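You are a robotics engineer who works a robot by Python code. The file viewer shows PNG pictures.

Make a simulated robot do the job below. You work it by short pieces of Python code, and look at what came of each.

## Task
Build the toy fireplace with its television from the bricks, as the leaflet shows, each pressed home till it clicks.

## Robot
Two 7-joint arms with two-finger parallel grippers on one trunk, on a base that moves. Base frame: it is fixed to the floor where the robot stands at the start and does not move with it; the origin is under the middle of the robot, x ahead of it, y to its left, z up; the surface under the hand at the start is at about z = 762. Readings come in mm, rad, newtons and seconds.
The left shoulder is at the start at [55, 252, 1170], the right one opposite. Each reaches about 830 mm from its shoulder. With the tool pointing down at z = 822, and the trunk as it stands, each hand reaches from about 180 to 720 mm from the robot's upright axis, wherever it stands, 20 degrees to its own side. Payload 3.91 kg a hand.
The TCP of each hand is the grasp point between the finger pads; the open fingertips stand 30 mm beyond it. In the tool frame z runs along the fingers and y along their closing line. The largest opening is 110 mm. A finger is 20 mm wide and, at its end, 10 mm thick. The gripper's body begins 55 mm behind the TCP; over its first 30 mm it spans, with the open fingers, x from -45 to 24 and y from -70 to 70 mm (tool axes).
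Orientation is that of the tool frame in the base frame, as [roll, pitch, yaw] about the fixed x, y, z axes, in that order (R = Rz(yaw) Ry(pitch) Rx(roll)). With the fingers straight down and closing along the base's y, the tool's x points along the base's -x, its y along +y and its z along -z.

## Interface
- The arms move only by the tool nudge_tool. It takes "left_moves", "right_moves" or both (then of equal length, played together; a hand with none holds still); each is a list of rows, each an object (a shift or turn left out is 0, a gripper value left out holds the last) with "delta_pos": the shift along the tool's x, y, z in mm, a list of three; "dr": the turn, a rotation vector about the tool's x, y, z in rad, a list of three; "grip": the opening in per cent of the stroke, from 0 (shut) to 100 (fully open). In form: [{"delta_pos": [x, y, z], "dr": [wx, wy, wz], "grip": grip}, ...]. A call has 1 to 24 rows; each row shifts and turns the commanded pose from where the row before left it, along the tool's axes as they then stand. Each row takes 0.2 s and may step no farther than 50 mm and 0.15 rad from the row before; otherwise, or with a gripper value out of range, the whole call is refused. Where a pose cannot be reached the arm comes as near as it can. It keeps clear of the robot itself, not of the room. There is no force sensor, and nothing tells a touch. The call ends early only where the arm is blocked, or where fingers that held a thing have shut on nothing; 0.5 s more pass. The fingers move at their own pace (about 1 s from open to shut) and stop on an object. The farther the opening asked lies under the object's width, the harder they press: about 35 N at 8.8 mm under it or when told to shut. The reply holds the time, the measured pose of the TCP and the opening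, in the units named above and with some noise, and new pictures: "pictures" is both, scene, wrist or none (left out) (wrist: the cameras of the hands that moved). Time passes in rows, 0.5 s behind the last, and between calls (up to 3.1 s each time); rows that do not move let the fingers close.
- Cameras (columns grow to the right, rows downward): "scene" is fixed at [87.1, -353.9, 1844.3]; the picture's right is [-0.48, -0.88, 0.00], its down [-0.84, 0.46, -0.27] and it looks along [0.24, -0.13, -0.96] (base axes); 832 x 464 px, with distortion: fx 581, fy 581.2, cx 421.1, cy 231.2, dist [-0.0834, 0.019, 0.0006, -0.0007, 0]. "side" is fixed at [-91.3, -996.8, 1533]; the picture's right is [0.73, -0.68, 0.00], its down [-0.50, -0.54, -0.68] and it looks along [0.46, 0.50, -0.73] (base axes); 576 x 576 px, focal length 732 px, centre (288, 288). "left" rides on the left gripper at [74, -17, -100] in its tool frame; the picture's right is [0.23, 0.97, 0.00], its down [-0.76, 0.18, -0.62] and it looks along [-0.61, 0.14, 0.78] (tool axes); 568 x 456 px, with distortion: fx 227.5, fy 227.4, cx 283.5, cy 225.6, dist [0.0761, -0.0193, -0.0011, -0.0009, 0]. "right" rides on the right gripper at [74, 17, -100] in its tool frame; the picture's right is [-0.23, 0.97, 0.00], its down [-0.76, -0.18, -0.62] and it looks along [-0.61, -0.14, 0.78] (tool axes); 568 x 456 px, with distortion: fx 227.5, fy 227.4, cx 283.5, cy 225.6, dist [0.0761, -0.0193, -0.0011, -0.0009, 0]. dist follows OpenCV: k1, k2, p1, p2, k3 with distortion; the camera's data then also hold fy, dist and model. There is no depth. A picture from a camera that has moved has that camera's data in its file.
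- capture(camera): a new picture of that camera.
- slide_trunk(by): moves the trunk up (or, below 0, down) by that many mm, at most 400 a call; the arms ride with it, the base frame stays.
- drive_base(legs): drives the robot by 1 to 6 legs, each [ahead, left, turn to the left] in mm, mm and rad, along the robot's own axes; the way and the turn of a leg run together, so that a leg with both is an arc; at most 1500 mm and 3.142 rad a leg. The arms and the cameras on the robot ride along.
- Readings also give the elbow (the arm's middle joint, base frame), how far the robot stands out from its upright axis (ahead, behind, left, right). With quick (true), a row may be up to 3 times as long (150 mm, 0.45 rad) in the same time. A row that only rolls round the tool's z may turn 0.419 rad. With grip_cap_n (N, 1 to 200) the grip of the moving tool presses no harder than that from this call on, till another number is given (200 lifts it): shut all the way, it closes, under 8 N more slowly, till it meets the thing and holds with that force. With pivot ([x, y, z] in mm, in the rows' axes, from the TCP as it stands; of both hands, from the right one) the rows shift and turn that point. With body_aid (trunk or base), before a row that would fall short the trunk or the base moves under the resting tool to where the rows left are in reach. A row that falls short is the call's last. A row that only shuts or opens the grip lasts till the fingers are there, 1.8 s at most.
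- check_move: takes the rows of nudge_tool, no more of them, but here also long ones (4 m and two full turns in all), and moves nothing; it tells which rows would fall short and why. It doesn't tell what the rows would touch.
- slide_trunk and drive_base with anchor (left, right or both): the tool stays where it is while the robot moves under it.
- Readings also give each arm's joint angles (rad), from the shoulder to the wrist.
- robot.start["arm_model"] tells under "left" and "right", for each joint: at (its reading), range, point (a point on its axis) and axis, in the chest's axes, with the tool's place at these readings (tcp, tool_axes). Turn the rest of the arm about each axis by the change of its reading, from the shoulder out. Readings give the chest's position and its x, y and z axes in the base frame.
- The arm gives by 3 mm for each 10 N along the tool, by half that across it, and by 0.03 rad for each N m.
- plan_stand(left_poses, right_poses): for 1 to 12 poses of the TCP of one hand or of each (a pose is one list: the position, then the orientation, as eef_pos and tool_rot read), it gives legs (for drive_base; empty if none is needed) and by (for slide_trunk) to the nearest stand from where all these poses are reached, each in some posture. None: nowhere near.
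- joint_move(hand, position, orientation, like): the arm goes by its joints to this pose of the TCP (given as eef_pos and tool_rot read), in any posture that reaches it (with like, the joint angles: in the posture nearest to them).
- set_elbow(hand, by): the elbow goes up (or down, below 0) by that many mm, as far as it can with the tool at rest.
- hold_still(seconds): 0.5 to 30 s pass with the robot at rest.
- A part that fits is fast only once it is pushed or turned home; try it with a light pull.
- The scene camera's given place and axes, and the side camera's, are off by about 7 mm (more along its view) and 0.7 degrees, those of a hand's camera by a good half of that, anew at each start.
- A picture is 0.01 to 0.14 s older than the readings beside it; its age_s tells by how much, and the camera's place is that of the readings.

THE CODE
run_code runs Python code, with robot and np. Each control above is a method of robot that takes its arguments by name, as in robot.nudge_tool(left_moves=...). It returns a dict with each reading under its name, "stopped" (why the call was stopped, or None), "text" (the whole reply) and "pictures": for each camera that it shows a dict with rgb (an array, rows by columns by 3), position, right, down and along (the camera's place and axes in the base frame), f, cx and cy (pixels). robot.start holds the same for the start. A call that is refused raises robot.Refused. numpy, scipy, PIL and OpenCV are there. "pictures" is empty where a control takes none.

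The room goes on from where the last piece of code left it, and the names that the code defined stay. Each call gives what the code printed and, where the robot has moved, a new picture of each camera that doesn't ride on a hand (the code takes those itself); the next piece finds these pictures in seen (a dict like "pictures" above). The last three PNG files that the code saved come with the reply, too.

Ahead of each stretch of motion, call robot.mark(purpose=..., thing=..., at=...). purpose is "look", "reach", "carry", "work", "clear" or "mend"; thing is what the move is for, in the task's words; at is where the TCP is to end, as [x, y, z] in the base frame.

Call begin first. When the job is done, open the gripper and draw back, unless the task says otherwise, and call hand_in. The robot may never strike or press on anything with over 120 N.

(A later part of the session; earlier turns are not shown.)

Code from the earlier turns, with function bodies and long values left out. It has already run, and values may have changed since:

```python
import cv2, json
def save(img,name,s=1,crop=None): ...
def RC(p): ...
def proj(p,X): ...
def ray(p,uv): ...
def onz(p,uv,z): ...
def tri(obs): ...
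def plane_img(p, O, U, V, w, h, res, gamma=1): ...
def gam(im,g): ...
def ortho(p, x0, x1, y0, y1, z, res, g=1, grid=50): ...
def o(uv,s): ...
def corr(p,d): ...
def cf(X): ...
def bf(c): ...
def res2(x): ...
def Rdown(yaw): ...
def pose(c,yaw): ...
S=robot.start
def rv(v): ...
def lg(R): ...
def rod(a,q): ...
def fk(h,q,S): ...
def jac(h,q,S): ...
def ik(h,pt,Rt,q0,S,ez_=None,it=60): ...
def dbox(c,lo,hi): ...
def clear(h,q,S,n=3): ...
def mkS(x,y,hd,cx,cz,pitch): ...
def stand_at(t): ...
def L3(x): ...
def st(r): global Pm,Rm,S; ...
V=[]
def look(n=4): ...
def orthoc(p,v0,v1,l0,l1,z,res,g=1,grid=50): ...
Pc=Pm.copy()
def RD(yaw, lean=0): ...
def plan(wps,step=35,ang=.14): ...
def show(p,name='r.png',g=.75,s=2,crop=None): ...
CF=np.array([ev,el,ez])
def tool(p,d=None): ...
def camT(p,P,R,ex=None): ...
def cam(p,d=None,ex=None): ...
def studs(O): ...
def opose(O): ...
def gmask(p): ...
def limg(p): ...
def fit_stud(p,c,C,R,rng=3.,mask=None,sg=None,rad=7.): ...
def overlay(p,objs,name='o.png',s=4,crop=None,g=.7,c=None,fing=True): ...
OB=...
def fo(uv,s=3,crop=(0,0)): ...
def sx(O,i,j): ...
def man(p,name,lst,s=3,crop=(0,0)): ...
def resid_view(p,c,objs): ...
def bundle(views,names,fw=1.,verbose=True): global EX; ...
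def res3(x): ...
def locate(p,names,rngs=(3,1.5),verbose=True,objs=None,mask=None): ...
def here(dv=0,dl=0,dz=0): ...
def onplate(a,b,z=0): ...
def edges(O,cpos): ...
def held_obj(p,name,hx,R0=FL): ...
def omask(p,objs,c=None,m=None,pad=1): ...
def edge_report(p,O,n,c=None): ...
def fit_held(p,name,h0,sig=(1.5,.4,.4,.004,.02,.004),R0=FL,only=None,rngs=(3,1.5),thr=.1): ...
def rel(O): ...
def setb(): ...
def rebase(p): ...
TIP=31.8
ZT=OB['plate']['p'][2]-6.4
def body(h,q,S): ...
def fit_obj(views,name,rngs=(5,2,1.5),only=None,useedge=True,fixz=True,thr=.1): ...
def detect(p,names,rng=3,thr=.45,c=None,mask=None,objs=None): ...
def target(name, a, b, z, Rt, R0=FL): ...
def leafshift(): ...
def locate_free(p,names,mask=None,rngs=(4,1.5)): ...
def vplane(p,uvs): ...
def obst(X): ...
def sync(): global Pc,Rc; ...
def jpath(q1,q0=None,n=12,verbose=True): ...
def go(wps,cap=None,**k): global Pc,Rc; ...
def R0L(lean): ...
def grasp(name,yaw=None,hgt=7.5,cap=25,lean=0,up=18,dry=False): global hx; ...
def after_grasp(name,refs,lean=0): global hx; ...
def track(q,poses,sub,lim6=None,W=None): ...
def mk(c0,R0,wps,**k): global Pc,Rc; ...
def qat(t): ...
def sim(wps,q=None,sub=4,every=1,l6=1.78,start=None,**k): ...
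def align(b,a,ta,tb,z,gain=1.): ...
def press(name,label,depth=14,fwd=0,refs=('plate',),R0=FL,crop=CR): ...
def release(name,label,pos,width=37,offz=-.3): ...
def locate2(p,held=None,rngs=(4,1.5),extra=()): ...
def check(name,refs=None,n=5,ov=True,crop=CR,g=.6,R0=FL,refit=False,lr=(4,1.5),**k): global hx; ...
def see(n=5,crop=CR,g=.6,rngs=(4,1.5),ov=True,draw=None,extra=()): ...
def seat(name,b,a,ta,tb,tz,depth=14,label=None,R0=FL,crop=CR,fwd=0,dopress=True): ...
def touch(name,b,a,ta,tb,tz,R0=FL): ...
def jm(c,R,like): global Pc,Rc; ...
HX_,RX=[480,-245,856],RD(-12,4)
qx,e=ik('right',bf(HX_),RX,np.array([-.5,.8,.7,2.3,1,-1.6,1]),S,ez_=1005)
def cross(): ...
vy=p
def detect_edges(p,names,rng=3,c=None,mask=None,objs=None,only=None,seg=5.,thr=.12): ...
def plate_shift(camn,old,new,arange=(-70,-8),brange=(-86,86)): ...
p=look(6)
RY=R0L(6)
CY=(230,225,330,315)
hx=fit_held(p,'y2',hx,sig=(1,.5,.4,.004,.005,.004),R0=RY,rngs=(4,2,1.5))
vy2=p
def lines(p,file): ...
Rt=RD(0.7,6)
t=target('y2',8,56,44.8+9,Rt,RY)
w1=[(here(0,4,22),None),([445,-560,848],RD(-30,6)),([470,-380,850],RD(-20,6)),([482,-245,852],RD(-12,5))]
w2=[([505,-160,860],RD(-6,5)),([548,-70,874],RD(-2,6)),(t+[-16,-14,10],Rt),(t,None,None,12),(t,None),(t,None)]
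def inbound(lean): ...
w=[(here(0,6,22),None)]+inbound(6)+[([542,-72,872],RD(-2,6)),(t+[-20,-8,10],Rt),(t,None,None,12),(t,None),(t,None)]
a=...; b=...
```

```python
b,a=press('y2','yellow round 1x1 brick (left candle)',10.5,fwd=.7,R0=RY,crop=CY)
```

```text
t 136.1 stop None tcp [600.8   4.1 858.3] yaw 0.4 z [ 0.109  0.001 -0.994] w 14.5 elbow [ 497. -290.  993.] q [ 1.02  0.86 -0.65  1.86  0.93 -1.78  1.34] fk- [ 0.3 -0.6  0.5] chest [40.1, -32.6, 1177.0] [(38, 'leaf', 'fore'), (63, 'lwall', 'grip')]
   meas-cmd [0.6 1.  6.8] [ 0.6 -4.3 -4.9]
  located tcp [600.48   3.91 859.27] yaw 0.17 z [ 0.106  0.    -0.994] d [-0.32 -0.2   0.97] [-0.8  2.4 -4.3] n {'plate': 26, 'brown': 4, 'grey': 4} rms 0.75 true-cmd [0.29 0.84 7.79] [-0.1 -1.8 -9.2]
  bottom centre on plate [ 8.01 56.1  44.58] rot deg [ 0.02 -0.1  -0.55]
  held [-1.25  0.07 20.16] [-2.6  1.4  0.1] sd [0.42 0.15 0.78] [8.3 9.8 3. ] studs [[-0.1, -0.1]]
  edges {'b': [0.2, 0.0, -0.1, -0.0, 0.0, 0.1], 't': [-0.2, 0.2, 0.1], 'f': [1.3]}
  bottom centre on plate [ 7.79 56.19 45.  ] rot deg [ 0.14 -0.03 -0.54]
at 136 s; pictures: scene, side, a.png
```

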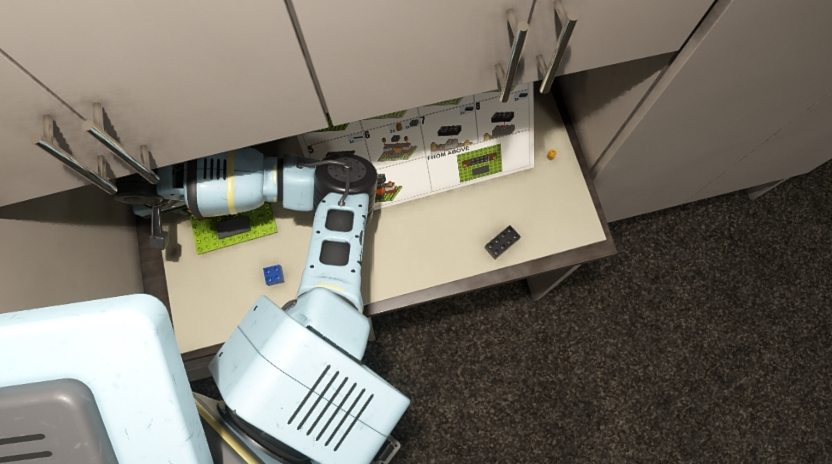

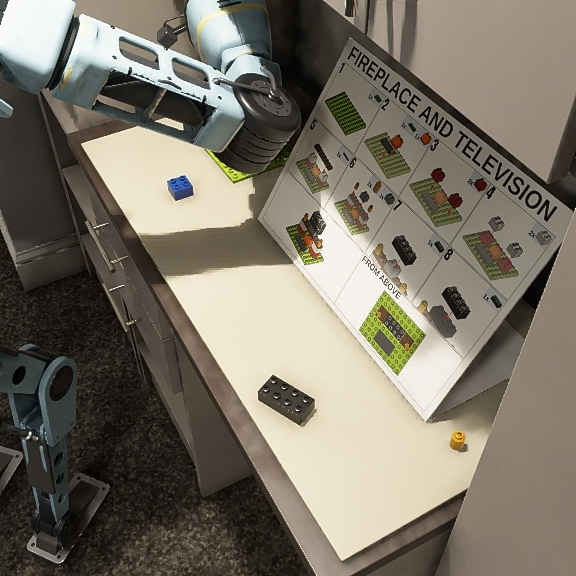

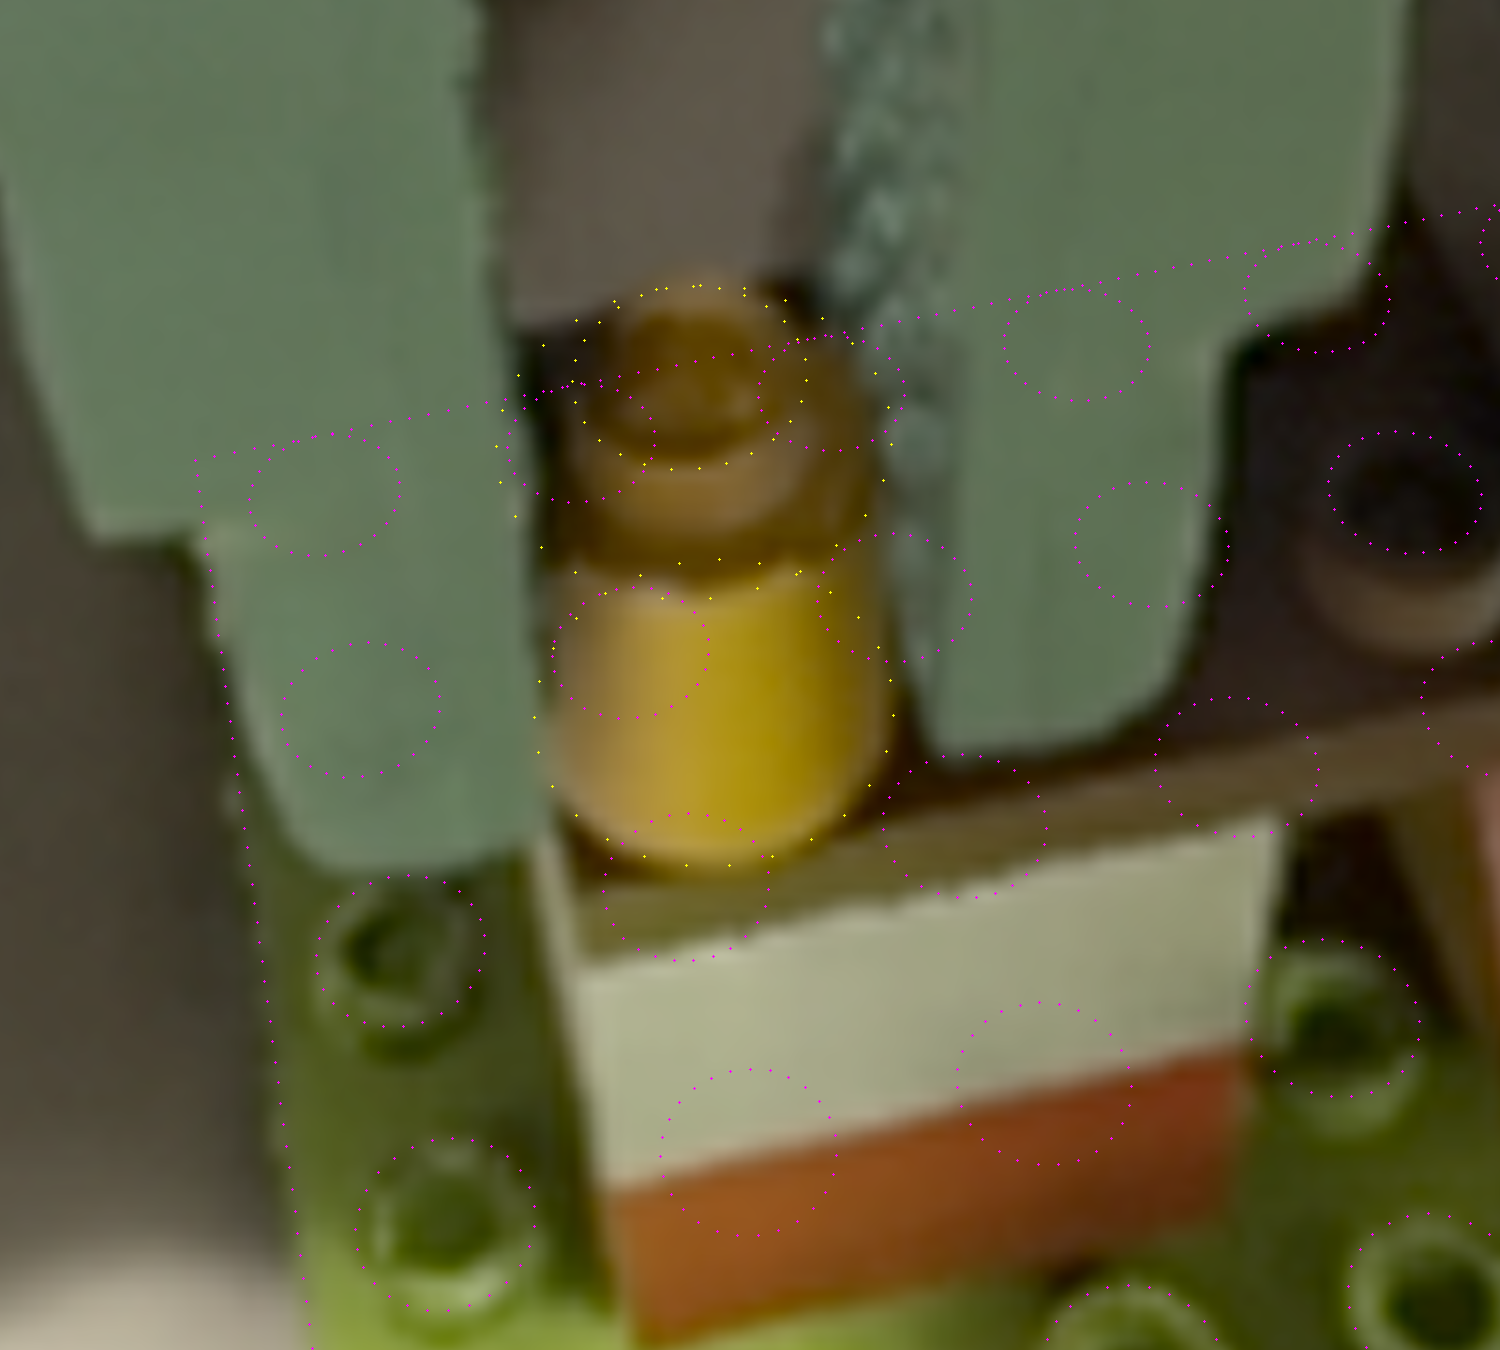

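```python
p=release('y2','yellow round 1x1 brick (left candle)',(8,56,64.0),width=32,offz=.4)
overlay(p,[dict(OB['y2'],col=(0,0,255))],'a.png',12,CY,g=.6,fing=False)
def boxpts(x,y,z,st_=6): 
    g=np.stack(np.meshgrid(*[np.linspace(a_,b_,int((b_-a_)/st_)+2) for a_,b_ in(x,y,z)],indexing='ij'),-1).reshape(-1,3);return g
GB=np.r_[boxpts((-30,24),(-57,57),(-140,-55)),boxpts((-46,-30),(-25,25),(-140,-60)),boxpts((-10,10),(-31,31),(-55,5)),boxpts((-10,10),(-26,26),(5,31))]
def gclear(t,Rt):
    X=t+GB@(CF@Rt).T;D=obst(bf(X));return round(D['leaf'].min(),1),round(D['rcab'].min(),1)
res=[]
for yaw in range(-100,31,10):
    for lean in (0,6,12,16,20,25):
        Rt=RD(yaw,lean);t=np.r_[OB['y1']['p'][:2],ZT+9]-TIP*(CF@Rt)[:,2]
        qs_=np.array([-.6,.7,1.3,1.1,1.2,-1.3,-.7-yaw/57.3]);q,e=ik('right',bf(t),Rt,qs_,S,ez_=1050)
        cl=[c_ for c_ in clear('right',q,S,7) if c_[2]!='grip'];B=[b_ for b_ in body('right',q,S) if b_[0]!='grip'];D=obst(np.array([b_[1] for b_ in B]));rr=np.array([b_[2] for b_ in B])
        oth=min(((D[k]-rr).min().round(),k,B[(D[k]-rr).argmin()][0]) for k in D)
        g=gclear(t,Rt);res.append((min(*g,oth[0]),yaw,lean,g,oth,round(e,1),round(q[3],2)))
res.sort(key=lambda x:-x[0])
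for x in res[:25]: print([float(y) if isinstance(y,np.floating) else y for y in x[:3]],[float(y) for y in x[3]],float(x[4][0]),x[4][1:],float(x[5]),float(x[6]))
```

```text
t 137.0 stop None tcp [599.1   3.3 859. ] yaw 1.0 z [ 0.107  0.002 -0.994] w 32.2 elbow [ 494. -290.  993.] q [ 1.01  0.86 -0.65  1.88  0.93 -1.78  1.33] fk- [-0.7 -1.5 -0.2] chest [40.1, -33.3, 1177.1] [(36, 'leaf', 'fore'), (64, 'lwall', 'grip')]
   meas-cmd [-1.   0.2  0.4] [ 0.6 -2.3  5.1]
  located tcp [599.25   3.31 859.3 ] yaw 0.64 z [ 0.105  0.002 -0.994] d [0.12 0.01 0.3 ] [ 0.4  1.4 -6. ] n {'plate': 28, 'brown': 3, 'grey': 2, 'y2': 1} rms 0.73 true-cmd [-0.93  0.24  0.72] [ 1.  -0.8 -1. ]
[14.1, -90, 0] [14.1, 25.9] 19.0 ('leaf', 'cam') 0.0 0.84
[7.1, 0, 6] [7.1, 14.9] 20.0 ('rcab', 'wrist') 0.0 0.94
[7.1, 0, 12] [7.1, 14.9] 20.0 ('rcab', 'wrist') 0.0 1.02
[7.1, 0, 16] [7.1, 14.9] 20.0 ('rcab', 'wrist') 0.0 1.07
[7.1, 0, 20] [7.1, 14.9] 20.0 ('rcab', 'wrist') 0.0 1.1
[7.1, 0, 25] [7.1, 14.9] 25.0 ('rcab', 'wrist') 0.0 1.14
[7.0, -100, 0] [16.4, 22.3] 7.0 ('leaf', 'cam') 0.0 0.84
[6.3, 10, 6] [6.3, 8.5] 16.0 ('rcab', 'wrist') 0.0 0.91
[5.7, -10, 12] [5.7, 13.8] 28.0 ('rcab', 'wrist') 0.0 1.07
[5.7, -10, 20] [5.7, 16.0] 33.0 ('rcab', 'wrist') 0.0 1.17
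[5.6, -10, 25] [5.6, 17.4] 40.0 ('rcab', 'wrist') 0.0 1.22
[5.5, 10, 0] [5.5, 11.6] 20.0 ('rcab', 'wrist') 0.0 0.84
[5.5, 10, 12] [6.8, 5.5] 12.0 ('rcab', 'wrist') 0.0 0.97
[5.4, -10, 16] [5.4, 14.9] 31.0 ('rcab', 'wrist') 0.0 1.13
[4.7, -10, 6] [4.7, 12.2] 24.0 ('rcab', 'wrist') 0.0 0.97
[4.6, -80, 0] [4.6, 22.3] 20.0 ('rcab', 'wrist') 0.0 0.84
[4.0, 20, 6] [6.5, 4.0] 12.0 ('rcab', 'wrist') 0.0 0.88
[3.7, -20, 12] [3.7, 14.5] 36.0 ('rcab', 'wrist') 0.0 1.11
[3.7, 0, 0] [3.7, 14.9] 20.0 ('rcab', 'wrist') 0.0 0.84
[3.7, 30, 0] [3.7, 10.5] 20.0 ('rcab', 'wrist') 0.0 0.84
[3.6, -20, 20] [3.6, 18.9] 46.0 ('rcab', 'wrist') 0.0 1.23
[3.5, -20, 25] [3.5, 21.6] 54.0 ('rcab', 'flange') 0.0 1.29
[3.5, 10, 16] [7.2, 3.5] 9.0 ('rcab', 'wrist') 0.0 1.0
[3.1, -20, 16] [3.1, 16.7] 41.0 ('rcab', 'wrist') 0.0 1.18
[2.3, 10, 20] [7.5, 2.3] 7.0 ('rcab', 'wrist') 0.0 1.02
at 137 s; pictures: scene, side, a.png
```

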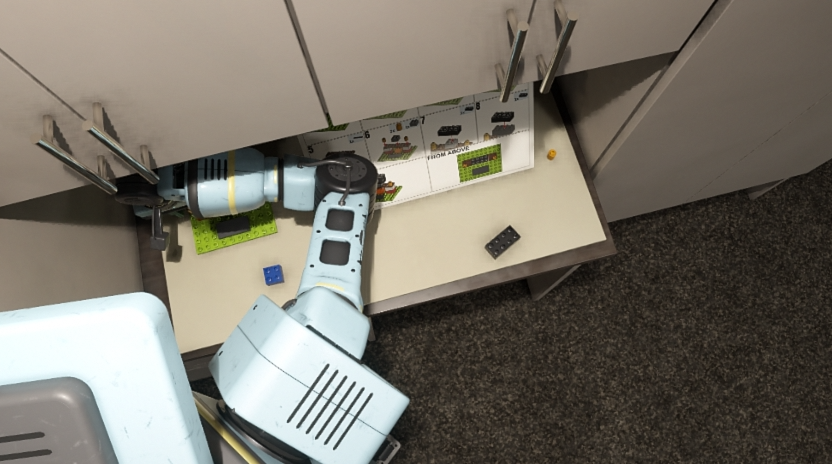

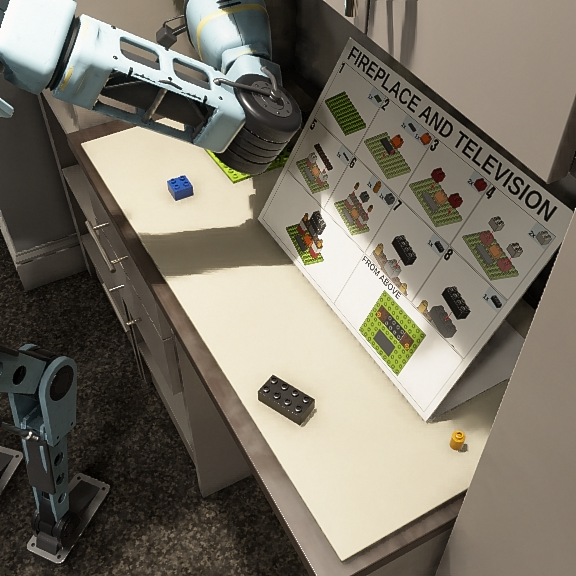

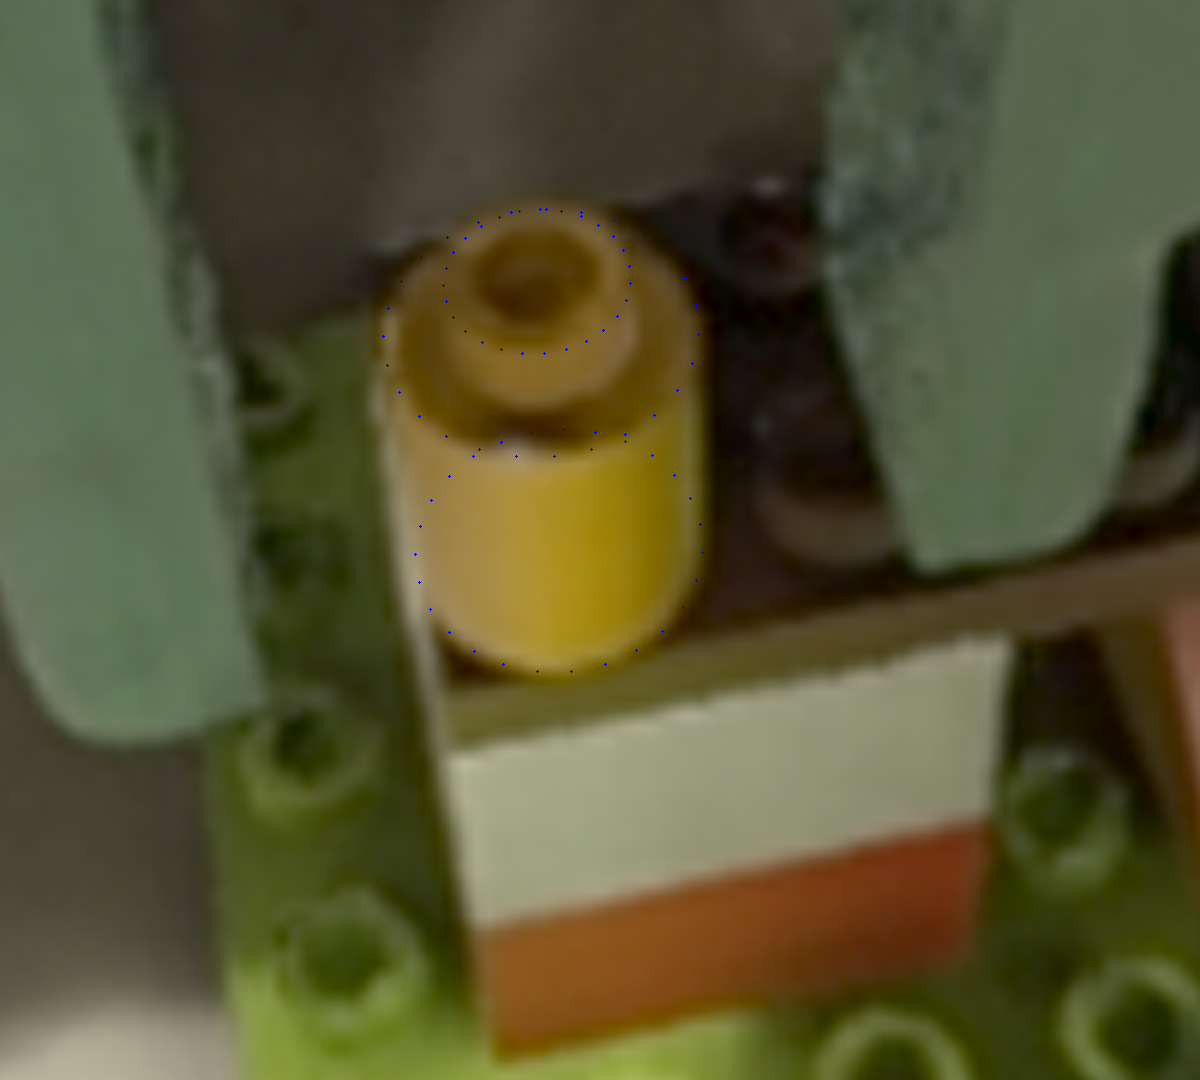

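```python
wa=[(here(-14,0,6),None),(here(-34,0,10),RD(0,5))]
q0=sim(wa,every=0);print(jpath(qx,q0,n=8))
Ry=RD(-3,14);OFF=np.zeros(3);ty=grasp('y1',yaw=-3,hgt=9.2,lean=14,dry=True)[1][0];print(ty)
wb=[([472,-380,852],RD(-12,7),29),([468,-560,848],RD(-8,11)),([480,-660,844],RD(-4,14)),(ty+[-28,2,28],Ry)]
q2=sim(wb,q=qx,start=(HX_,RX),step=46,every=2)
print([gclear(cf(P_),R_) for P_,R_ in mk(HX_,RX,wb+[(ty+[-6,0,12],None),(ty,None)],step=25)][-8:])
q3=sim([(ty+[-6,0,12],None),(ty,None)],q=q2,start=(wb[-1][0],Ry))
for yaw in (0,-15,-30):
  Rt=RD(yaw,14);t=onplate(8,-56,44.8+9.2)-TIP*(CF@Rt)[:,2]
  w=[(ty+[-8,0,18],None),([490,-685,838],None),([468,-560,848],RD(-10,11))]+inbound(6)[1:3]+[([505,-170,860],RD(yaw/2-4,7)),([545,-120,868],RD(yaw,11)),(t+[-16,-2,18],Rt),(t+[0,0,9],None),(t,None)]
  print(yaw);sim(w,q=q3,start=(ty,Ry),step=48,every=3);print(gclear(t,Rt))
```

```text
rows 2 max elbow 1005 [(43, ('leaf', 'fore')), (63, ('lwall', 'grip')), (110, ('cab', 'wrist')), (153, ('hd1', 'wrist'))]
0.0 [566.   3. 869.] el [ 499. -297. 1005.] [ 0.09 -0.   -1.  ] [(52, 'leaf', 'fore'), (63, 'lwall', 'grip')]
0.12 [548. -12. 856.] el [ 477. -317.  983.] [ 0.03  0.05 -1.  ] [(56, 'leaf', 'fore'), (81, 'lwall', 'grip')]
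0.25 [534. -33. 847.] el [ 452. -339.  966.] [-0.01  0.09 -1.  ] [(63, 'leaf', 'fore'), (104, 'lwall', 'grip')]
0.38 [522. -60. 840.] el [ 425. -364.  956.] [-0.03  0.12 -0.99] [(71, 'leaf', 'fore'), (132, 'lwall', 'grip')]
0.5 [512. -91. 835.] el [ 396. -390.  952.] [-0.03  0.13 -0.99] [(53, 'leaf', 'grip'), (144, 'cab', 'wrist')]
0.62 [ 504. -127.  834.] el [ 367. -416.  955.] [-0.02  0.12 -0.99] [(40, 'leaf', 'grip'), (145, 'cab', 'wrist')]
0.75 [ 496. -165.  838.] el [ 339. -442.  966.] [ 0.   0.1 -1. ] [(49, 'leaf', 'grip'), (141, 'cab', 'wrist')]
0.88 [ 488. -205.  846.] el [ 312. -467.  983.] [ 0.03  0.05 -1.  ] [(54, 'leaf', 'grip'), (132, 'cab', 'wrist')]
1.0 [ 480. -244.  859.] el [ 287. -489. 1007.] [ 0.07 -0.01 -1.  ] [(63, 'leaf', 'grip'), (119, 'cab', 'wrist')]
(834, [(40, ('leaf', 'grip')), (52, ('leaf', 'fore')), (63, ('lwall', 'grip'))])
[ 537.236 -692.747  808.812]
[ 477. -290.  855.] el [ 239. -499. 1014.] [-0.53  0.72  0.8   2.43  0.96 -1.68  1.05] 0.0 [(64, 'leaf', 'grip'), (124, 'cab', 'wrist')]
[ 472. -380.  852.] el [ 169. -504. 1033.] [-0.69  0.54  1.03  2.32  1.01 -1.55  0.72] 0.0 [(70, 'leaf', 'grip'), (129, 'cab', 'wrist')]
[ 470. -470.  850.] el [ 135. -503. 1050.] [-0.77  0.45  1.17  2.13  1.1  -1.43  0.39] 0.0 [(75, 'leaf', 'grip'), (133, 'cab', 'wrist')]
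[ 468. -560.  848.] el [ 129. -505. 1059.] [-0.8   0.44  1.26  1.86  1.2  -1.33  0.07] 0.0 [(80, 'leaf', 'grip'), (130, 'rcab', 'grip')]
[ 476. -627.  845.] el [ 148. -510. 1061.] [-0.79  0.5   1.3   1.6   1.29 -1.28 -0.2 ] 0.0 [(65, 'rcab', 'grip'), (77, 'leaf', 'grip')]
[ 509. -691.  837.] el [ 208. -519. 1060.] [-0.73  0.68  1.31  1.21  1.36 -1.25 -0.46] 0.0 [(2, 'rcab', 'grip'), (48, 'leaf', 'grip')]
rows 11 max elbow 1061 [(2, ('rcab', 'grip')), (48, ('leaf', 'grip')), (124, ('cab', 'wrist')), (156, ('hd2', 'wrist'))]
[(np.float64(49.5), np.float64(86.6)), (np.float64(47.2), np.float64(66.8)), (np.float64(44.8), np.float64(47.0)), (np.float64(30.5), np.float64(31.8)), (np.float64(16.2), np.float64(16.5)), (np.float64(11.2), np.float64(15.5)), (np.float64(7.4), np.float64(14.5)), (np.float64(6.6), np.float64(14.5))]
[ 531. -693.  821.] el [ 235. -517. 1054.] [-0.67  0.74  1.26  1.1   1.35 -1.22 -0.49] 0.0 [(0, 'rcab', 'grip'), (21, 'leaf', 'grip')]
[ 537. -693.  809.] el [ 244. -515. 1049.] [-0.63  0.76  1.22  1.06  1.35 -1.2  -0.5 ] 0.0 [(0, 'rcab', 'grip'), (10, 'leaf', 'grip')]
rows 2 max elbow 1054 [(0, ('rcab', 'grip')), (10, ('leaf', 'grip')), (157, ('cab', 'fore')), (181, ('hd2', 'fore'))]
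0
[ 529. -693.  827.] el [ 231. -518. 1057.] [-0.68  0.74  1.27  1.12  1.35 -1.23 -0.48] 0.0 [(0, 'rcab', 'grip'), (25, 'leaf', 'grip')]
[ 475. -602.  845.] el [ 142. -509. 1060.] [-0.79  0.48  1.28  1.7   1.25 -1.3  -0.07] 0.0 [(74, 'leaf', 'grip'), (89, 'rcab', 'grip')]
[ 469. -472.  849.] el [ 136. -503. 1049.] [-0.77  0.46  1.17  2.12  1.09 -1.44  0.48] 0.0 [(71, 'leaf', 'grip'), (134, 'cab', 'wrist')]
[ 474. -338.  851.] el [ 199. -503. 1022.] [-0.62  0.62  0.92  2.38  0.97 -1.62  0.97] 0.0 [(61, 'leaf', 'grip'), (129, 'cab', 'wrist')]
[ 494. -207.  856.] el [ 334. -478. 1013.] [-0.28  0.96  0.46  2.43  0.94 -1.7   1.31] 0.0 [(60, 'leaf', 'grip'), (123, 'cab', 'wrist')]
[ 545. -120.  868.] el [ 429. -415. 1011.] [ 0.35  1.09 -0.11  2.29  0.9  -1.72  1.36] 0.0 [(40, 'leaf', 'grip'), (113, 'cab', 'wrist')]
[ 598. -108.  860.] el [ 442. -393. 1001.] [ 0.5   1.05 -0.2   2.13  0.84 -1.68  1.25] 0.0 [(52, 'leaf', 'grip'), (123, 'cab', 'wrist')]
rows 19 max elbow 1060 [(0, ('rcab', 'grip')), (25, ('leaf', 'grip')), (105, ('cab', 'wrist')), (138, ('hd1', 'wrist'))]
(np.float64(65.9), np.float64(599.9))
-15
[ 529. -693.  827.] el [ 231. -518. 1057.] [-0.68  0.74  1.27  1.12  1.35 -1.23 -0.48] 0.0 [(0, 'rcab', 'grip'), (25, 'leaf', 'grip')]
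[ 475. -602.  845.] el [ 142. -509. 1060.] [-0.79  0.48  1.28  1.7   1.25 -1.3  -0.07] 0.0 [(74, 'leaf', 'grip'), (89, 'rcab', 'grip')]
[ 469. -472.  849.] el [ 136. -503. 1049.] [-0.77  0.46  1.17  2.12  1.09 -1.44  0.48] 0.0 [(71, 'leaf', 'grip'), (134, 'cab', 'wrist')]
[ 474. -338.  851.] el [ 199. -503. 1022.] [-0.62  0.62  0.92  2.38  0.97 -1.62  0.97] 0.0 [(61, 'leaf', 'grip'), (129, 'cab', 'wrist')]
[ 494. -207.  856.] el [ 333. -476. 1010.] [-0.26  0.95  0.45  2.43  0.93 -1.72  1.37] 0.0 [(59, 'leaf', 'grip'), (123, 'cab', 'wrist')]
[ 545. -120.  868.] el [ 435. -407. 1009.] [ 0.42  1.08 -0.18  2.28  0.9  -1.78  1.63] 0.0 [(48, 'leaf', 'grip'), (113, 'cab', 'wrist')]
[ 598. -106.  860.] el [ 454. -384. 1008.] [ 0.6   1.06 -0.32  2.11  0.84 -1.73  1.55] 0.0 [(49, 'leaf', 'grip'), (123, 'cab', 'wrist')]
rows 19 max elbow 1060 [(0, ('rcab', 'grip')), (25, ('leaf', 'grip')), (105, ('cab', 'wrist')), (139, ('hd1', 'wrist'))]
(np.float64(65.7), np.float64(599.7))
-30
[ 529. -693.  827.] el [ 231. -518. 1057.] [-0.68  0.74  1.27  1.12  1.35 -1.23 -0.48] 0.0 [(0, 'rcab', 'grip'), (25, 'leaf', 'grip')]
[ 475. -602.  845.] el [ 142. -509. 1060.] [-0.79  0.48  1.28  1.7   1.25 -1.3  -0.07] 0.0 [(74, 'leaf', 'grip'), (89, 'rcab', 'grip')]
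[ 469. -472.  849.] el [ 136. -503. 1049.] [-0.77  0.46  1.17  2.12  1.09 -1.44  0.48] 0.0 [(71, 'leaf', 'grip'), (134, 'cab', 'wrist')]
[ 474. -338.  851.] el [ 199. -503. 1022.] [-0.62  0.62  0.92  2.38  0.97 -1.62  0.97] 0.0 [(61, 'leaf', 'grip'), (129, 'cab', 'wrist')]
[ 494. -207.  856.] el [ 333. -474. 1006.] [-0.24  0.94  0.45  2.43  0.92 -1.73  1.43] 0.0 [(57, 'leaf', 'grip'), (123, 'cab', 'wrist')]
[ 545. -120.  868.] el [ 450. -403. 1025.] [ 0.52  1.14 -0.31  2.26  0.94 -1.78  1.94] 0.0 [(63, 'leaf', 'grip'), (113, 'cab', 'wrist')]
[ 599. -104.  860.] el [ 472. -377. 1028.] [ 0.75  1.12 -0.51  2.07  0.9  -1.74  1.87] 0.0 [(50, 'leaf', 'grip'), (110, 'cab', 'upper')]
rows 19 max elbow 1060 [(0, ('rcab', 'grip')), (25, ('leaf', 'grip')), (103, ('cab', 'elbow')), (107, ('cab', 'upper'))]
(np.float64(69.4), np.float64(603.4))
at 137 s; pictures: none, as the robot has not moved
```

```python
robot.mark(purpose='reach',thing='second yellow round 1x1 brick',at=L3(bf(ty)))
go(wa);cross()
wb=[([472,-380,852],RD(-12,7),29),([468,-560,848],RD(-8,11)),([478,-650,844],RD(-4,14)),(ty+[-30,5,28],Ry,None,24)]
sim(wb,every=0,step=46);go(wb,step=46);leafshift()
p=look(6);vy=p;fit_obj([p],'y1',rngs=(4,2,1.5));edge_report(p,OB['y1'],'y1');OB['y1']['yaw']=0.
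overlay(p,[OB['y1']],'a.png',5,(130,150,430,400),fing=False);lines(p,'b.png')
```

```text
t 137.9 stop None tcp [565.5   4.1 870.1] yaw -0.1 z [ 0.09  -0.003 -0.996] w 32.2 elbow [ 498. -295.  999.] q [ 1.04  0.89 -0.72  1.99  1.   -1.8   1.48] fk- [ 0.2 -0.1 -0.9] chest [41.2, -32.5, 1175.3] [(52, 'leaf', 'fore'), (62, 'lwall', 'grip')]
   meas-cmd [-0.7  1.1  1.5] [-2.6 -2.7 -1. ]
t 141.7 stop None tcp [ 479.7 -246.1  856.5] yaw -12.0 z [ 0.068 -0.012 -0.998] w 32.2 elbow [ 287. -490. 1011.] q [-0.43  0.84  0.65  2.45  0.97 -1.7   1.22] fk- [-0.4  0.9 -1.4] chest [41.1, -32.6, 1175.8] [(62, 'leaf', 'grip'), (123, 'cab', 'wrist')]
   meas-cmd [-0.3 -1.1  0.5] [ 2.7  0.3 -0.2]
rows 12 max elbow 1062 [(5, ('rcab', 'grip')), (49, ('leaf', 'grip')), (124, ('cab', 'wrist')), (156, ('hd2', 'wrist'))]
t 144.5 stop None tcp [ 506.5 -686.6  837.3] yaw -2.9 z [ 0.243 -0.01  -0.97 ] w 29.3 elbow [ 202. -519. 1062.] q [-0.74  0.66  1.31  1.24  1.36 -1.25 -0.45] fk- [-0.5 -0.3 -0.3] chest [41.1, -32.7, 1175.8] [(6, 'rcab', 'grip'), (51, 'leaf', 'grip')]
   meas-cmd [-0.8  1.1  0.5] [ 2.4 -1.8  2.2]
  leaflet shift [(0, 0, 0.997), (0, 0, 0.997), (6, 6, -0.025)]
  y1 [ 544.73 -693.82  787.96] -9.46 rms 0.86 28 [1]
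  edges {'b': [-0.1, -0.1, 0.0, -0.2, -0.3, -0.1, -0.2], 't': [1.1, 0.6, 0.8, -0.5, 1.3], 'f': [0.1, -0.0, -0.3, -0.2], 's+1': [0.1, -0.1, -0.6], 's-1': [-0.1, -0.2, 0.2]}
at 144 s; pictures: scene, side, a.png, b.png
```

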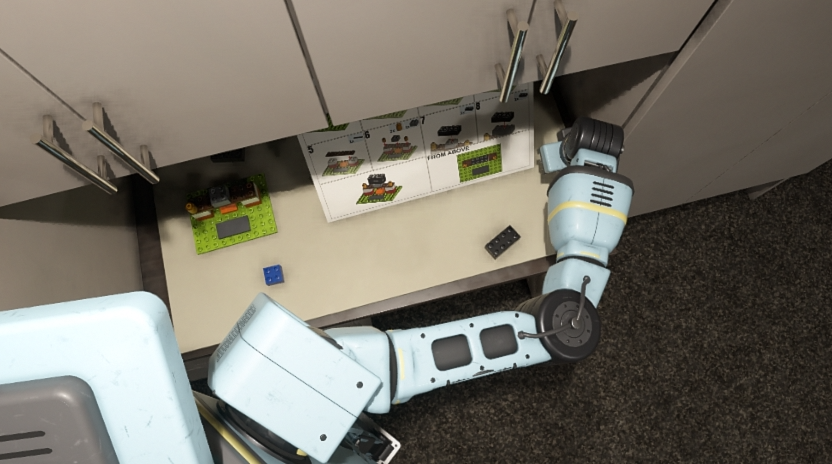

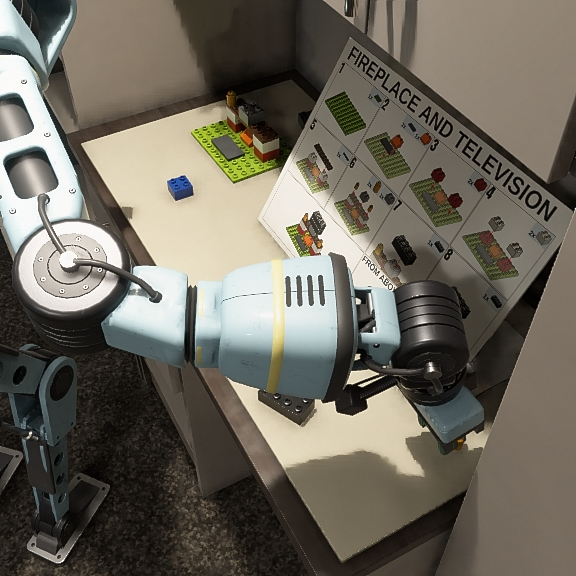

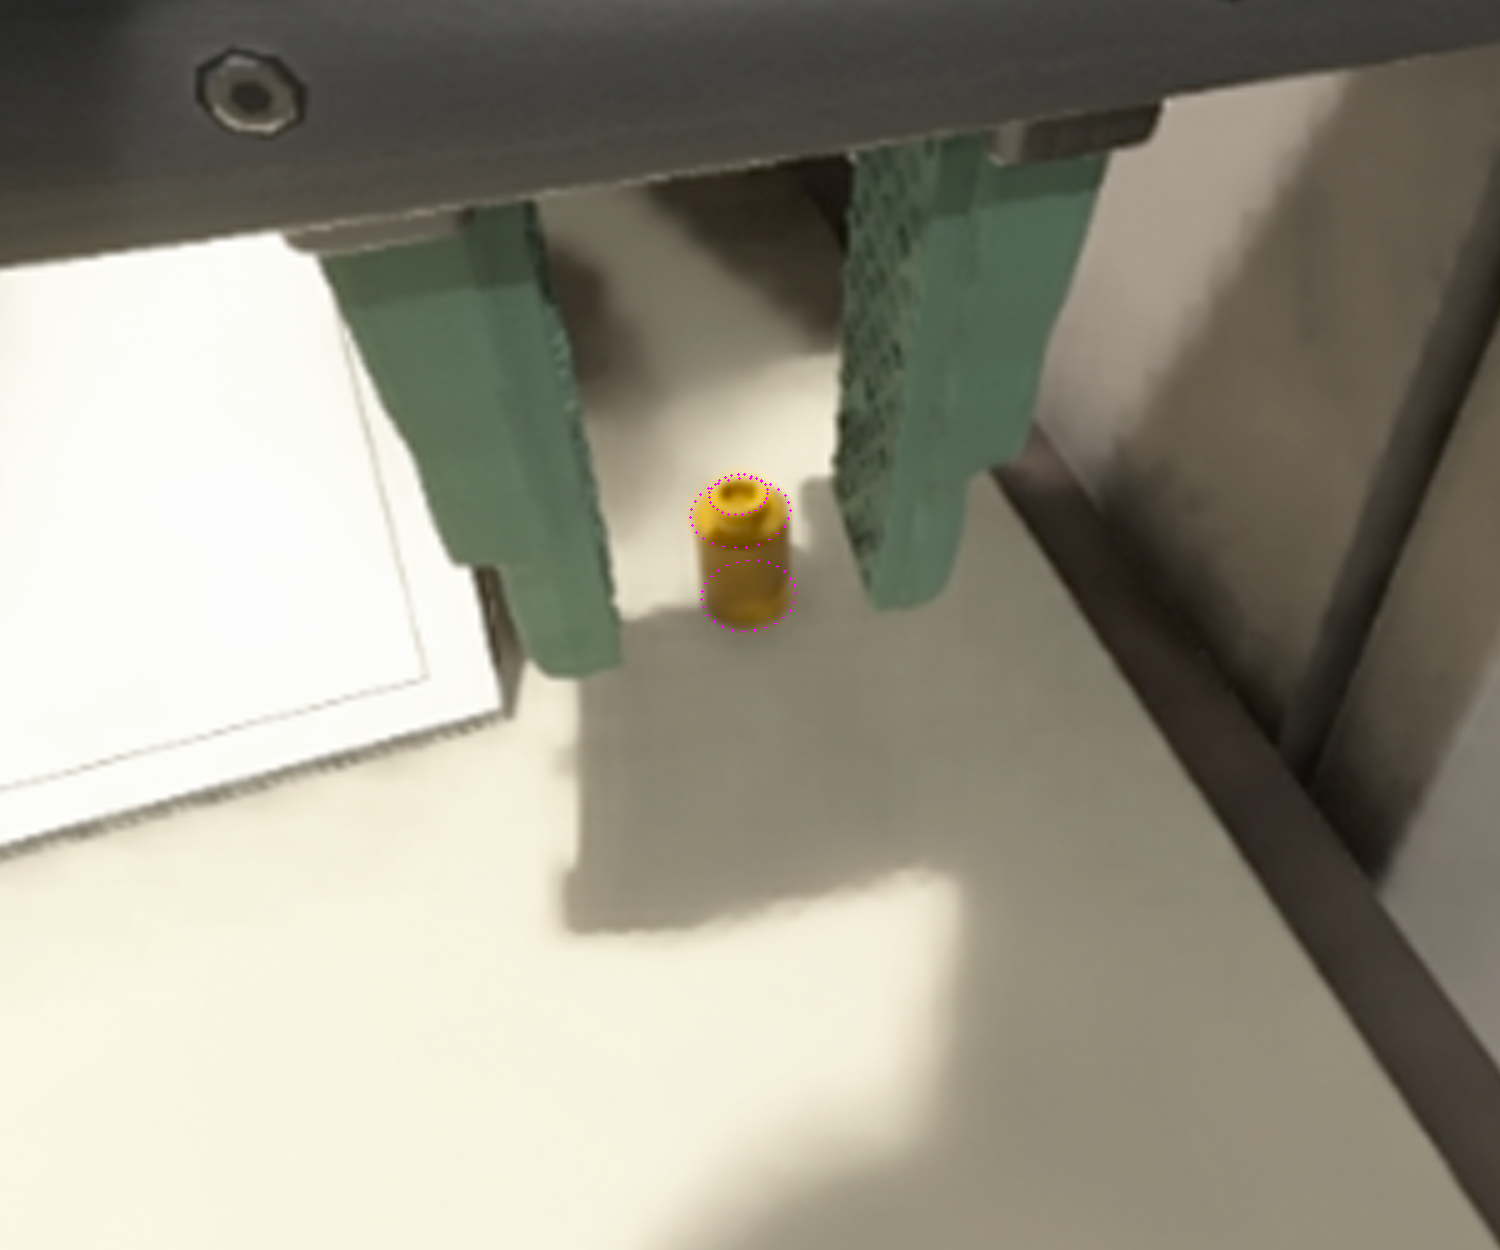

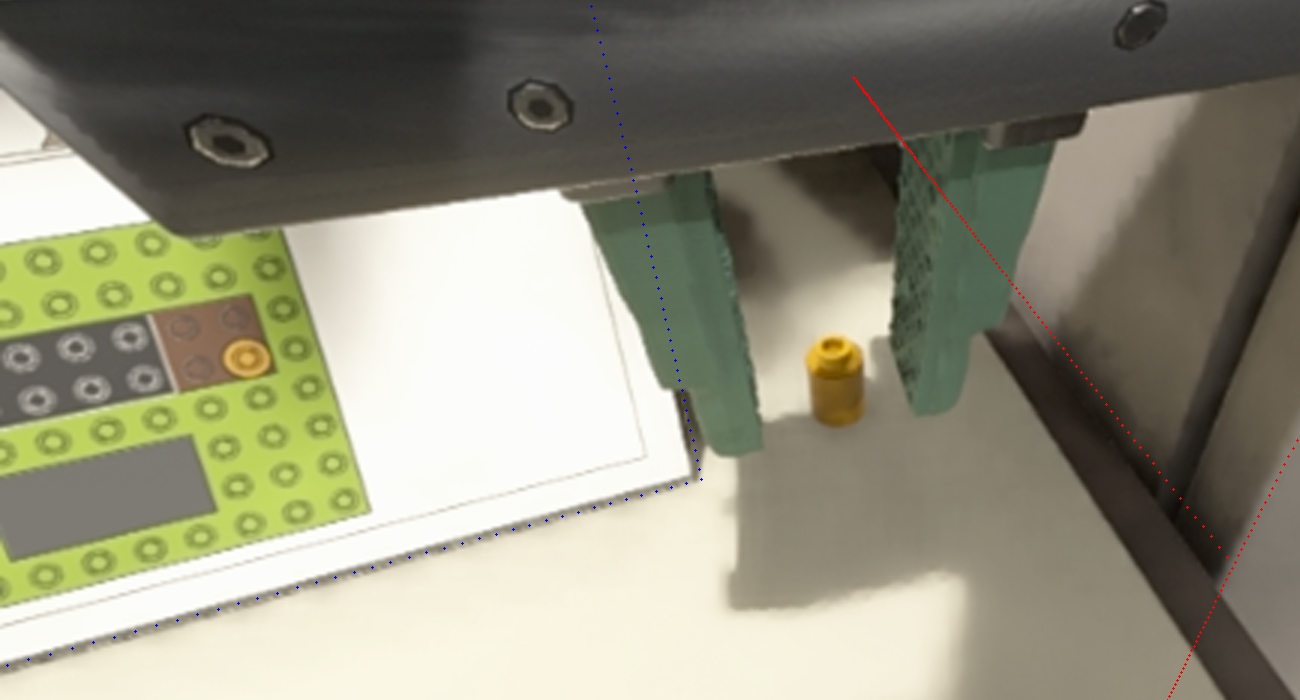

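```python
OFF=tool(vy)[0]-cf(Pc);OFF*=.7;print(OFF)
w=grasp('y1',yaw=-3,hgt=9.2,lean=14,dry=True);ty=w[1][0]
wg=[(ty+[-14,.6,14],w[0][1],None,24),(ty,None,None,8),(ty,None),(ty,None,0)];sim(wg,every=0);print(gclear(ty,w[0][1]))
robot.mark(purpose='reach',thing='second yellow round 1x1 brick',at=L3(bf(ty)))
go(wg,cap=25)
p=look(6);P,R=tool(p);hx=np.r_[R.T@(OB['y1']['p']-P),0,0,0];print('expect',hx.round(2),'tip',(P+R[:,2]*TIP)[2]-ZT);hx[1]=.1
RY=R0L(14)
hx=fit_held(p,'y1',hx,sig=(1,.5,.4,.004,.005,.004),R0=RY,rngs=(4,2,1.5));overlay(p,[held_obj(p,'y1',hx,RY)],'a.png',12,CY);leafshift()
O=held_obj(p,'y1',hx,RY);print(O['p'],O['p'][2]-ZT)
```

```text
[-0.536  0.776  0.342]
rows 6 max elbow 1055 [(0, ('rcab', 'grip')), (8, ('leaf', 'grip')), (158, ('cab', 'fore')), (182, ('hd2', 'fore'))]
(np.float64(8.1), np.float64(13.0))
t 146.8 stop None tcp [ 537.4 -692.3  808.7] yaw -3.0 z [ 0.243 -0.011 -0.97 ] w 14.4 elbow [ 244. -515. 1051.] q [-0.64  0.76  1.23  1.06  1.35 -1.2  -0.5 ] fk- [-0.3 -0.8 -0. ] chest [41.0, -32.7, 1175.8] [(0, 'rcab', 'grip'), (10, 'leaf', 'grip')]
   meas-cmd [-1.4  1.9  0.2] [ 1.5 -1.7  1.4]
expect [-2.1  -1.15 21.91  0.    0.    0.  ] tip 9.101081713355256
  held [-1.45  0.24 21.85] [ 0.3  1.1 -0.1] sd [0.22 0.17 0.38] [3.9 4.7 4. ] studs [[1.0, 1.3]]
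  edges {'b': [0.1, 0.2, 0.1, -0.0, 0.0, -0.1], 't': [-0.2, 0.8], 's+1': [0.4]}
  leaflet shift [(0, 0, 0.997), (0, 0, 0.998), (-2, 6, 0.179)]
[ 544.162 -692.398  787.862] 19.1053571203895
at 147 s; pictures: scene, side, a.png
```

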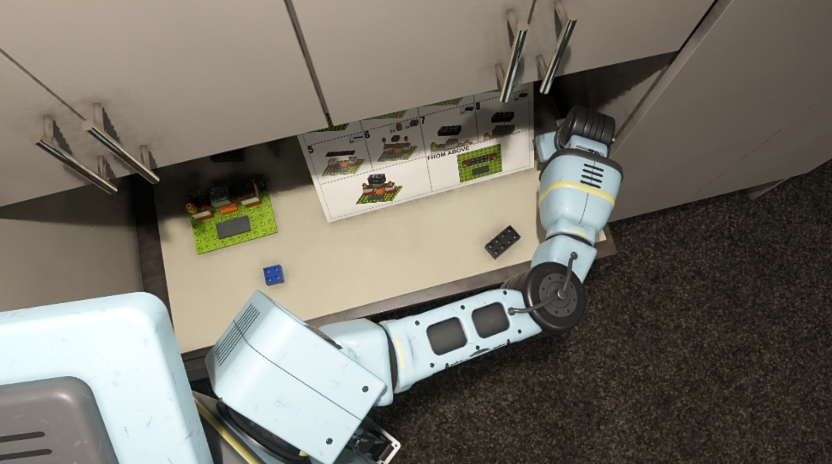

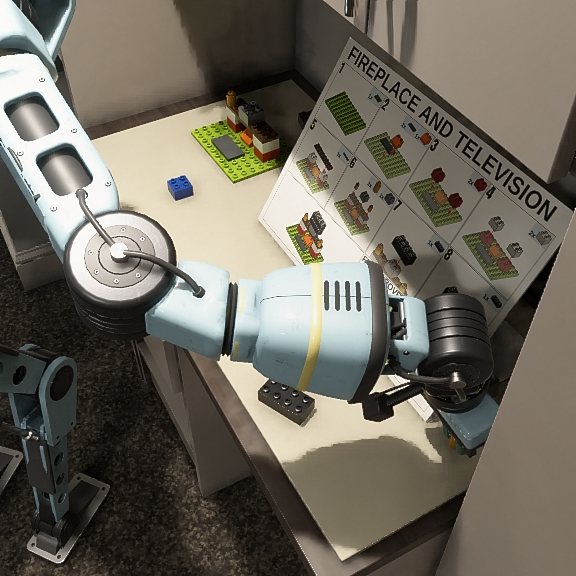

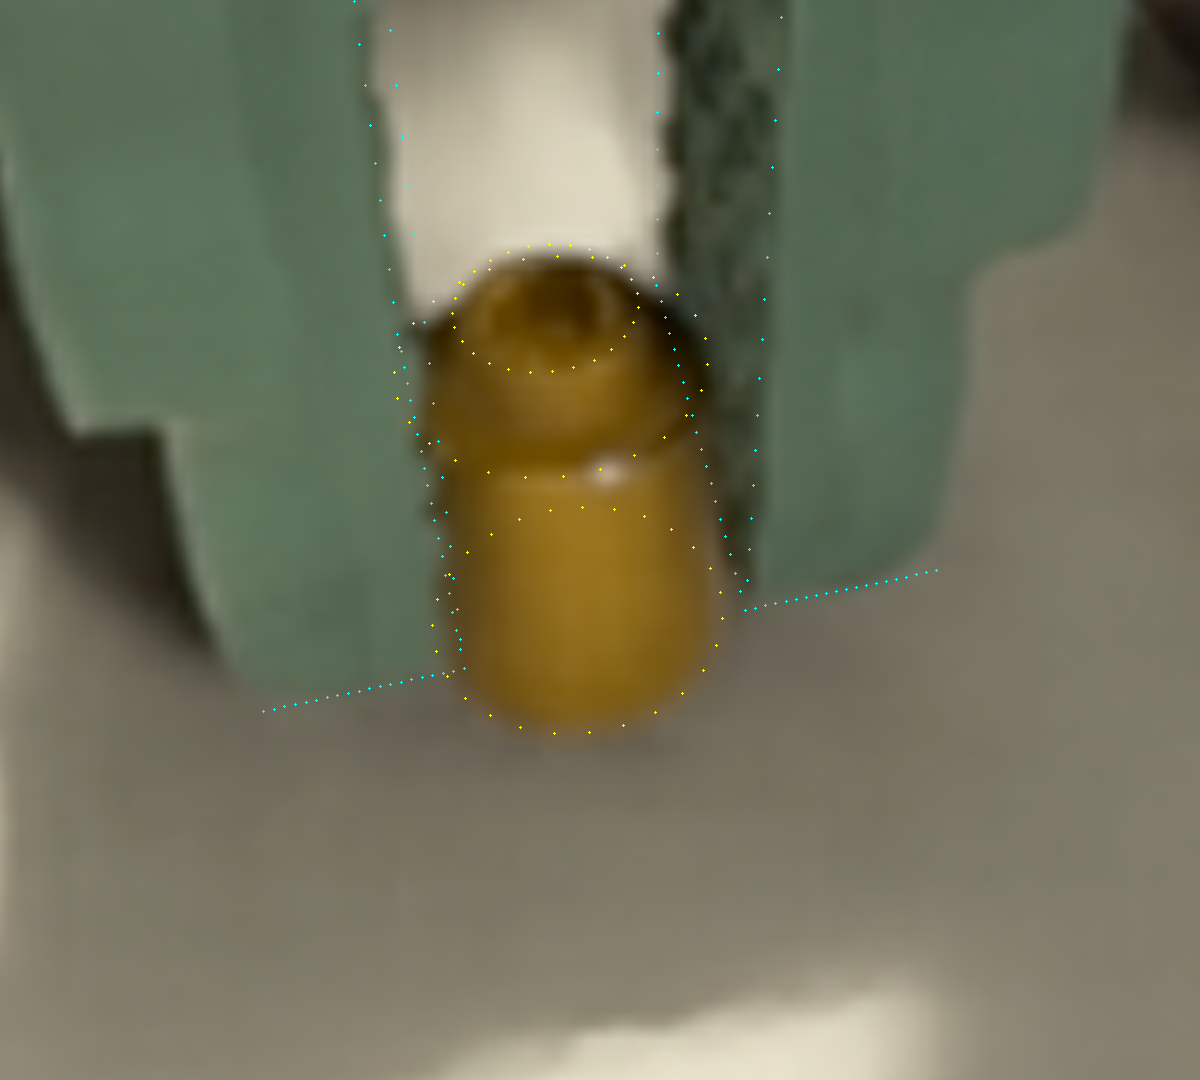

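```python
OFF=np.array([-.8,1.2,.4]);Rt=RD(0.7,14);t=target('y1',8,-56,44.8+9,Rt,RY);print(t)
w=[(here(-10,0,18),None),([488,-686,838],None),([468,-560,848],RD(-8,12)),([470,-385,850],RD(-12,8)),([484,-245,852],RD(-9,5)),([505,-170,860],RD(-4,7)),([545,-120,868],RD(-1,11)),(t+[-16,-2,9],Rt),(t,None,None,12),(t,None),(t,None)]
sim(w,step=48,every=3)
robot.mark(purpose='carry',thing='yellow round 1x1 brick (right candle)',at=L3(bf(t+[0,0,-9])))
go(w,cap=200,step=48);b,a=check('y1',R0=RY,refit=True,lr=(6,2,1.5),crop=(70,150,370,400));leafshift()
overlay(V[-1],[held_obj(V[-1],'y1',hx,RY),dict(OB['brown'],col=(0,255,255))],'b.png',12,CY,fing=False)
```

```text
[ 599.632 -109.659  868.606]
[ 529. -694.  826.] el [ 232. -518. 1057.] [-0.69  0.74  1.27  1.12  1.36 -1.23 -0.48] 0.0 [(0, 'rcab', 'grip'), (26, 'leaf', 'grip')]
[ 475. -602.  845.] el [ 139. -507. 1060.] [-0.8   0.48  1.29  1.7   1.26 -1.29 -0.1 ] 0.0 [(77, 'leaf', 'grip'), (89, 'rcab', 'grip')]
[ 469. -472.  849.] el [ 130. -501. 1050.] [-0.78  0.44  1.17  2.13  1.1  -1.4   0.38] 0.0 [(77, 'leaf', 'grip'), (135, 'cab', 'wrist')]
[ 475. -338.  851.] el [ 194. -503. 1024.] [-0.64  0.61  0.93  2.39  0.96 -1.59  0.85] 0.0 [(68, 'leaf', 'grip'), (130, 'cab', 'wrist')]
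[ 494. -208.  856.] el [ 332. -477. 1010.] [-0.27  0.95  0.47  2.43  0.94 -1.7   1.27] 0.0 [(60, 'leaf', 'grip'), (123, 'cab', 'wrist')]
[ 545. -120.  868.] el [ 428. -413. 1006.] [ 0.35  1.08 -0.1   2.3   0.9  -1.74  1.37] 0.0 [(40, 'leaf', 'grip'), (113, 'cab', 'wrist')]
[ 600. -110.  869.] el [ 443. -394. 1003.] [ 0.5   1.06 -0.18  2.14  0.86 -1.7   1.24] 0.0 [(50, 'leaf', 'grip'), (115, 'cab', 'wrist')]
[ 600. -110.  869.] el [ 443. -394. 1003.] [ 0.5   1.06 -0.18  2.14  0.86 -1.7   1.24] 0.0 [(50, 'leaf', 'grip'), (115, 'cab', 'wrist')]
rows 21 max elbow 1060 [(0, ('rcab', 'grip')), (26, ('leaf', 'grip')), (106, ('cab', 'wrist')), (139, ('hd1', 'wrist'))]
t 151.1 stop None tcp [ 600.3 -107.2  868.8] yaw 0.7 z [ 0.244 -0.001 -0.97 ] w 14.3 elbow [ 444. -392. 1004.] q [ 0.51  1.05 -0.19  2.13  0.86 -1.71  1.24] fk- [ 0.6 -0.7 -1. ] chest [41.2, -32.6, 1175.3] [(52, 'leaf', 'grip'), (115, 'cab', 'wrist')]
   meas-cmd [0.6 2.4 0.2] [-4.4 -1.7 -0.1]
  located tcp [ 600.88 -108.02  868.05] yaw 0.32 z [ 0.242  0.    -0.97 ] d [ 0.6  -0.78 -0.75] [ 3.3  2.  -6.4] n {'plate': 17, 'brown': 4, 'grey': 4, 'y2': 1} rms 0.63 true-cmd [ 1.25  1.64 -0.55] [-1.1  0.3 -6.6]
  held [-1.01  0.15 21.97] [ 0.3  1.  -0. ] sd [0.12 0.11 0.19] [2.  2.9 3. ] studs [[-0.1, -0.5]]
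  edges {'b': [0.3, 0.3, -0.1, -0.1, -0.0, -0.1, 0.0], 't': [0.1, -0.1, 0.1], 's+1': [0.3]}
  bottom centre on plate [  9.64 -55.75  52.62] rot deg [-0.08  0.07 -0.4 ]
  leaflet shift [(0, 0, 0.994), (0, 0, 0.997), (0, 0, 0.998)]
at 151 s; pictures: scene, side, a.png, b.png
```

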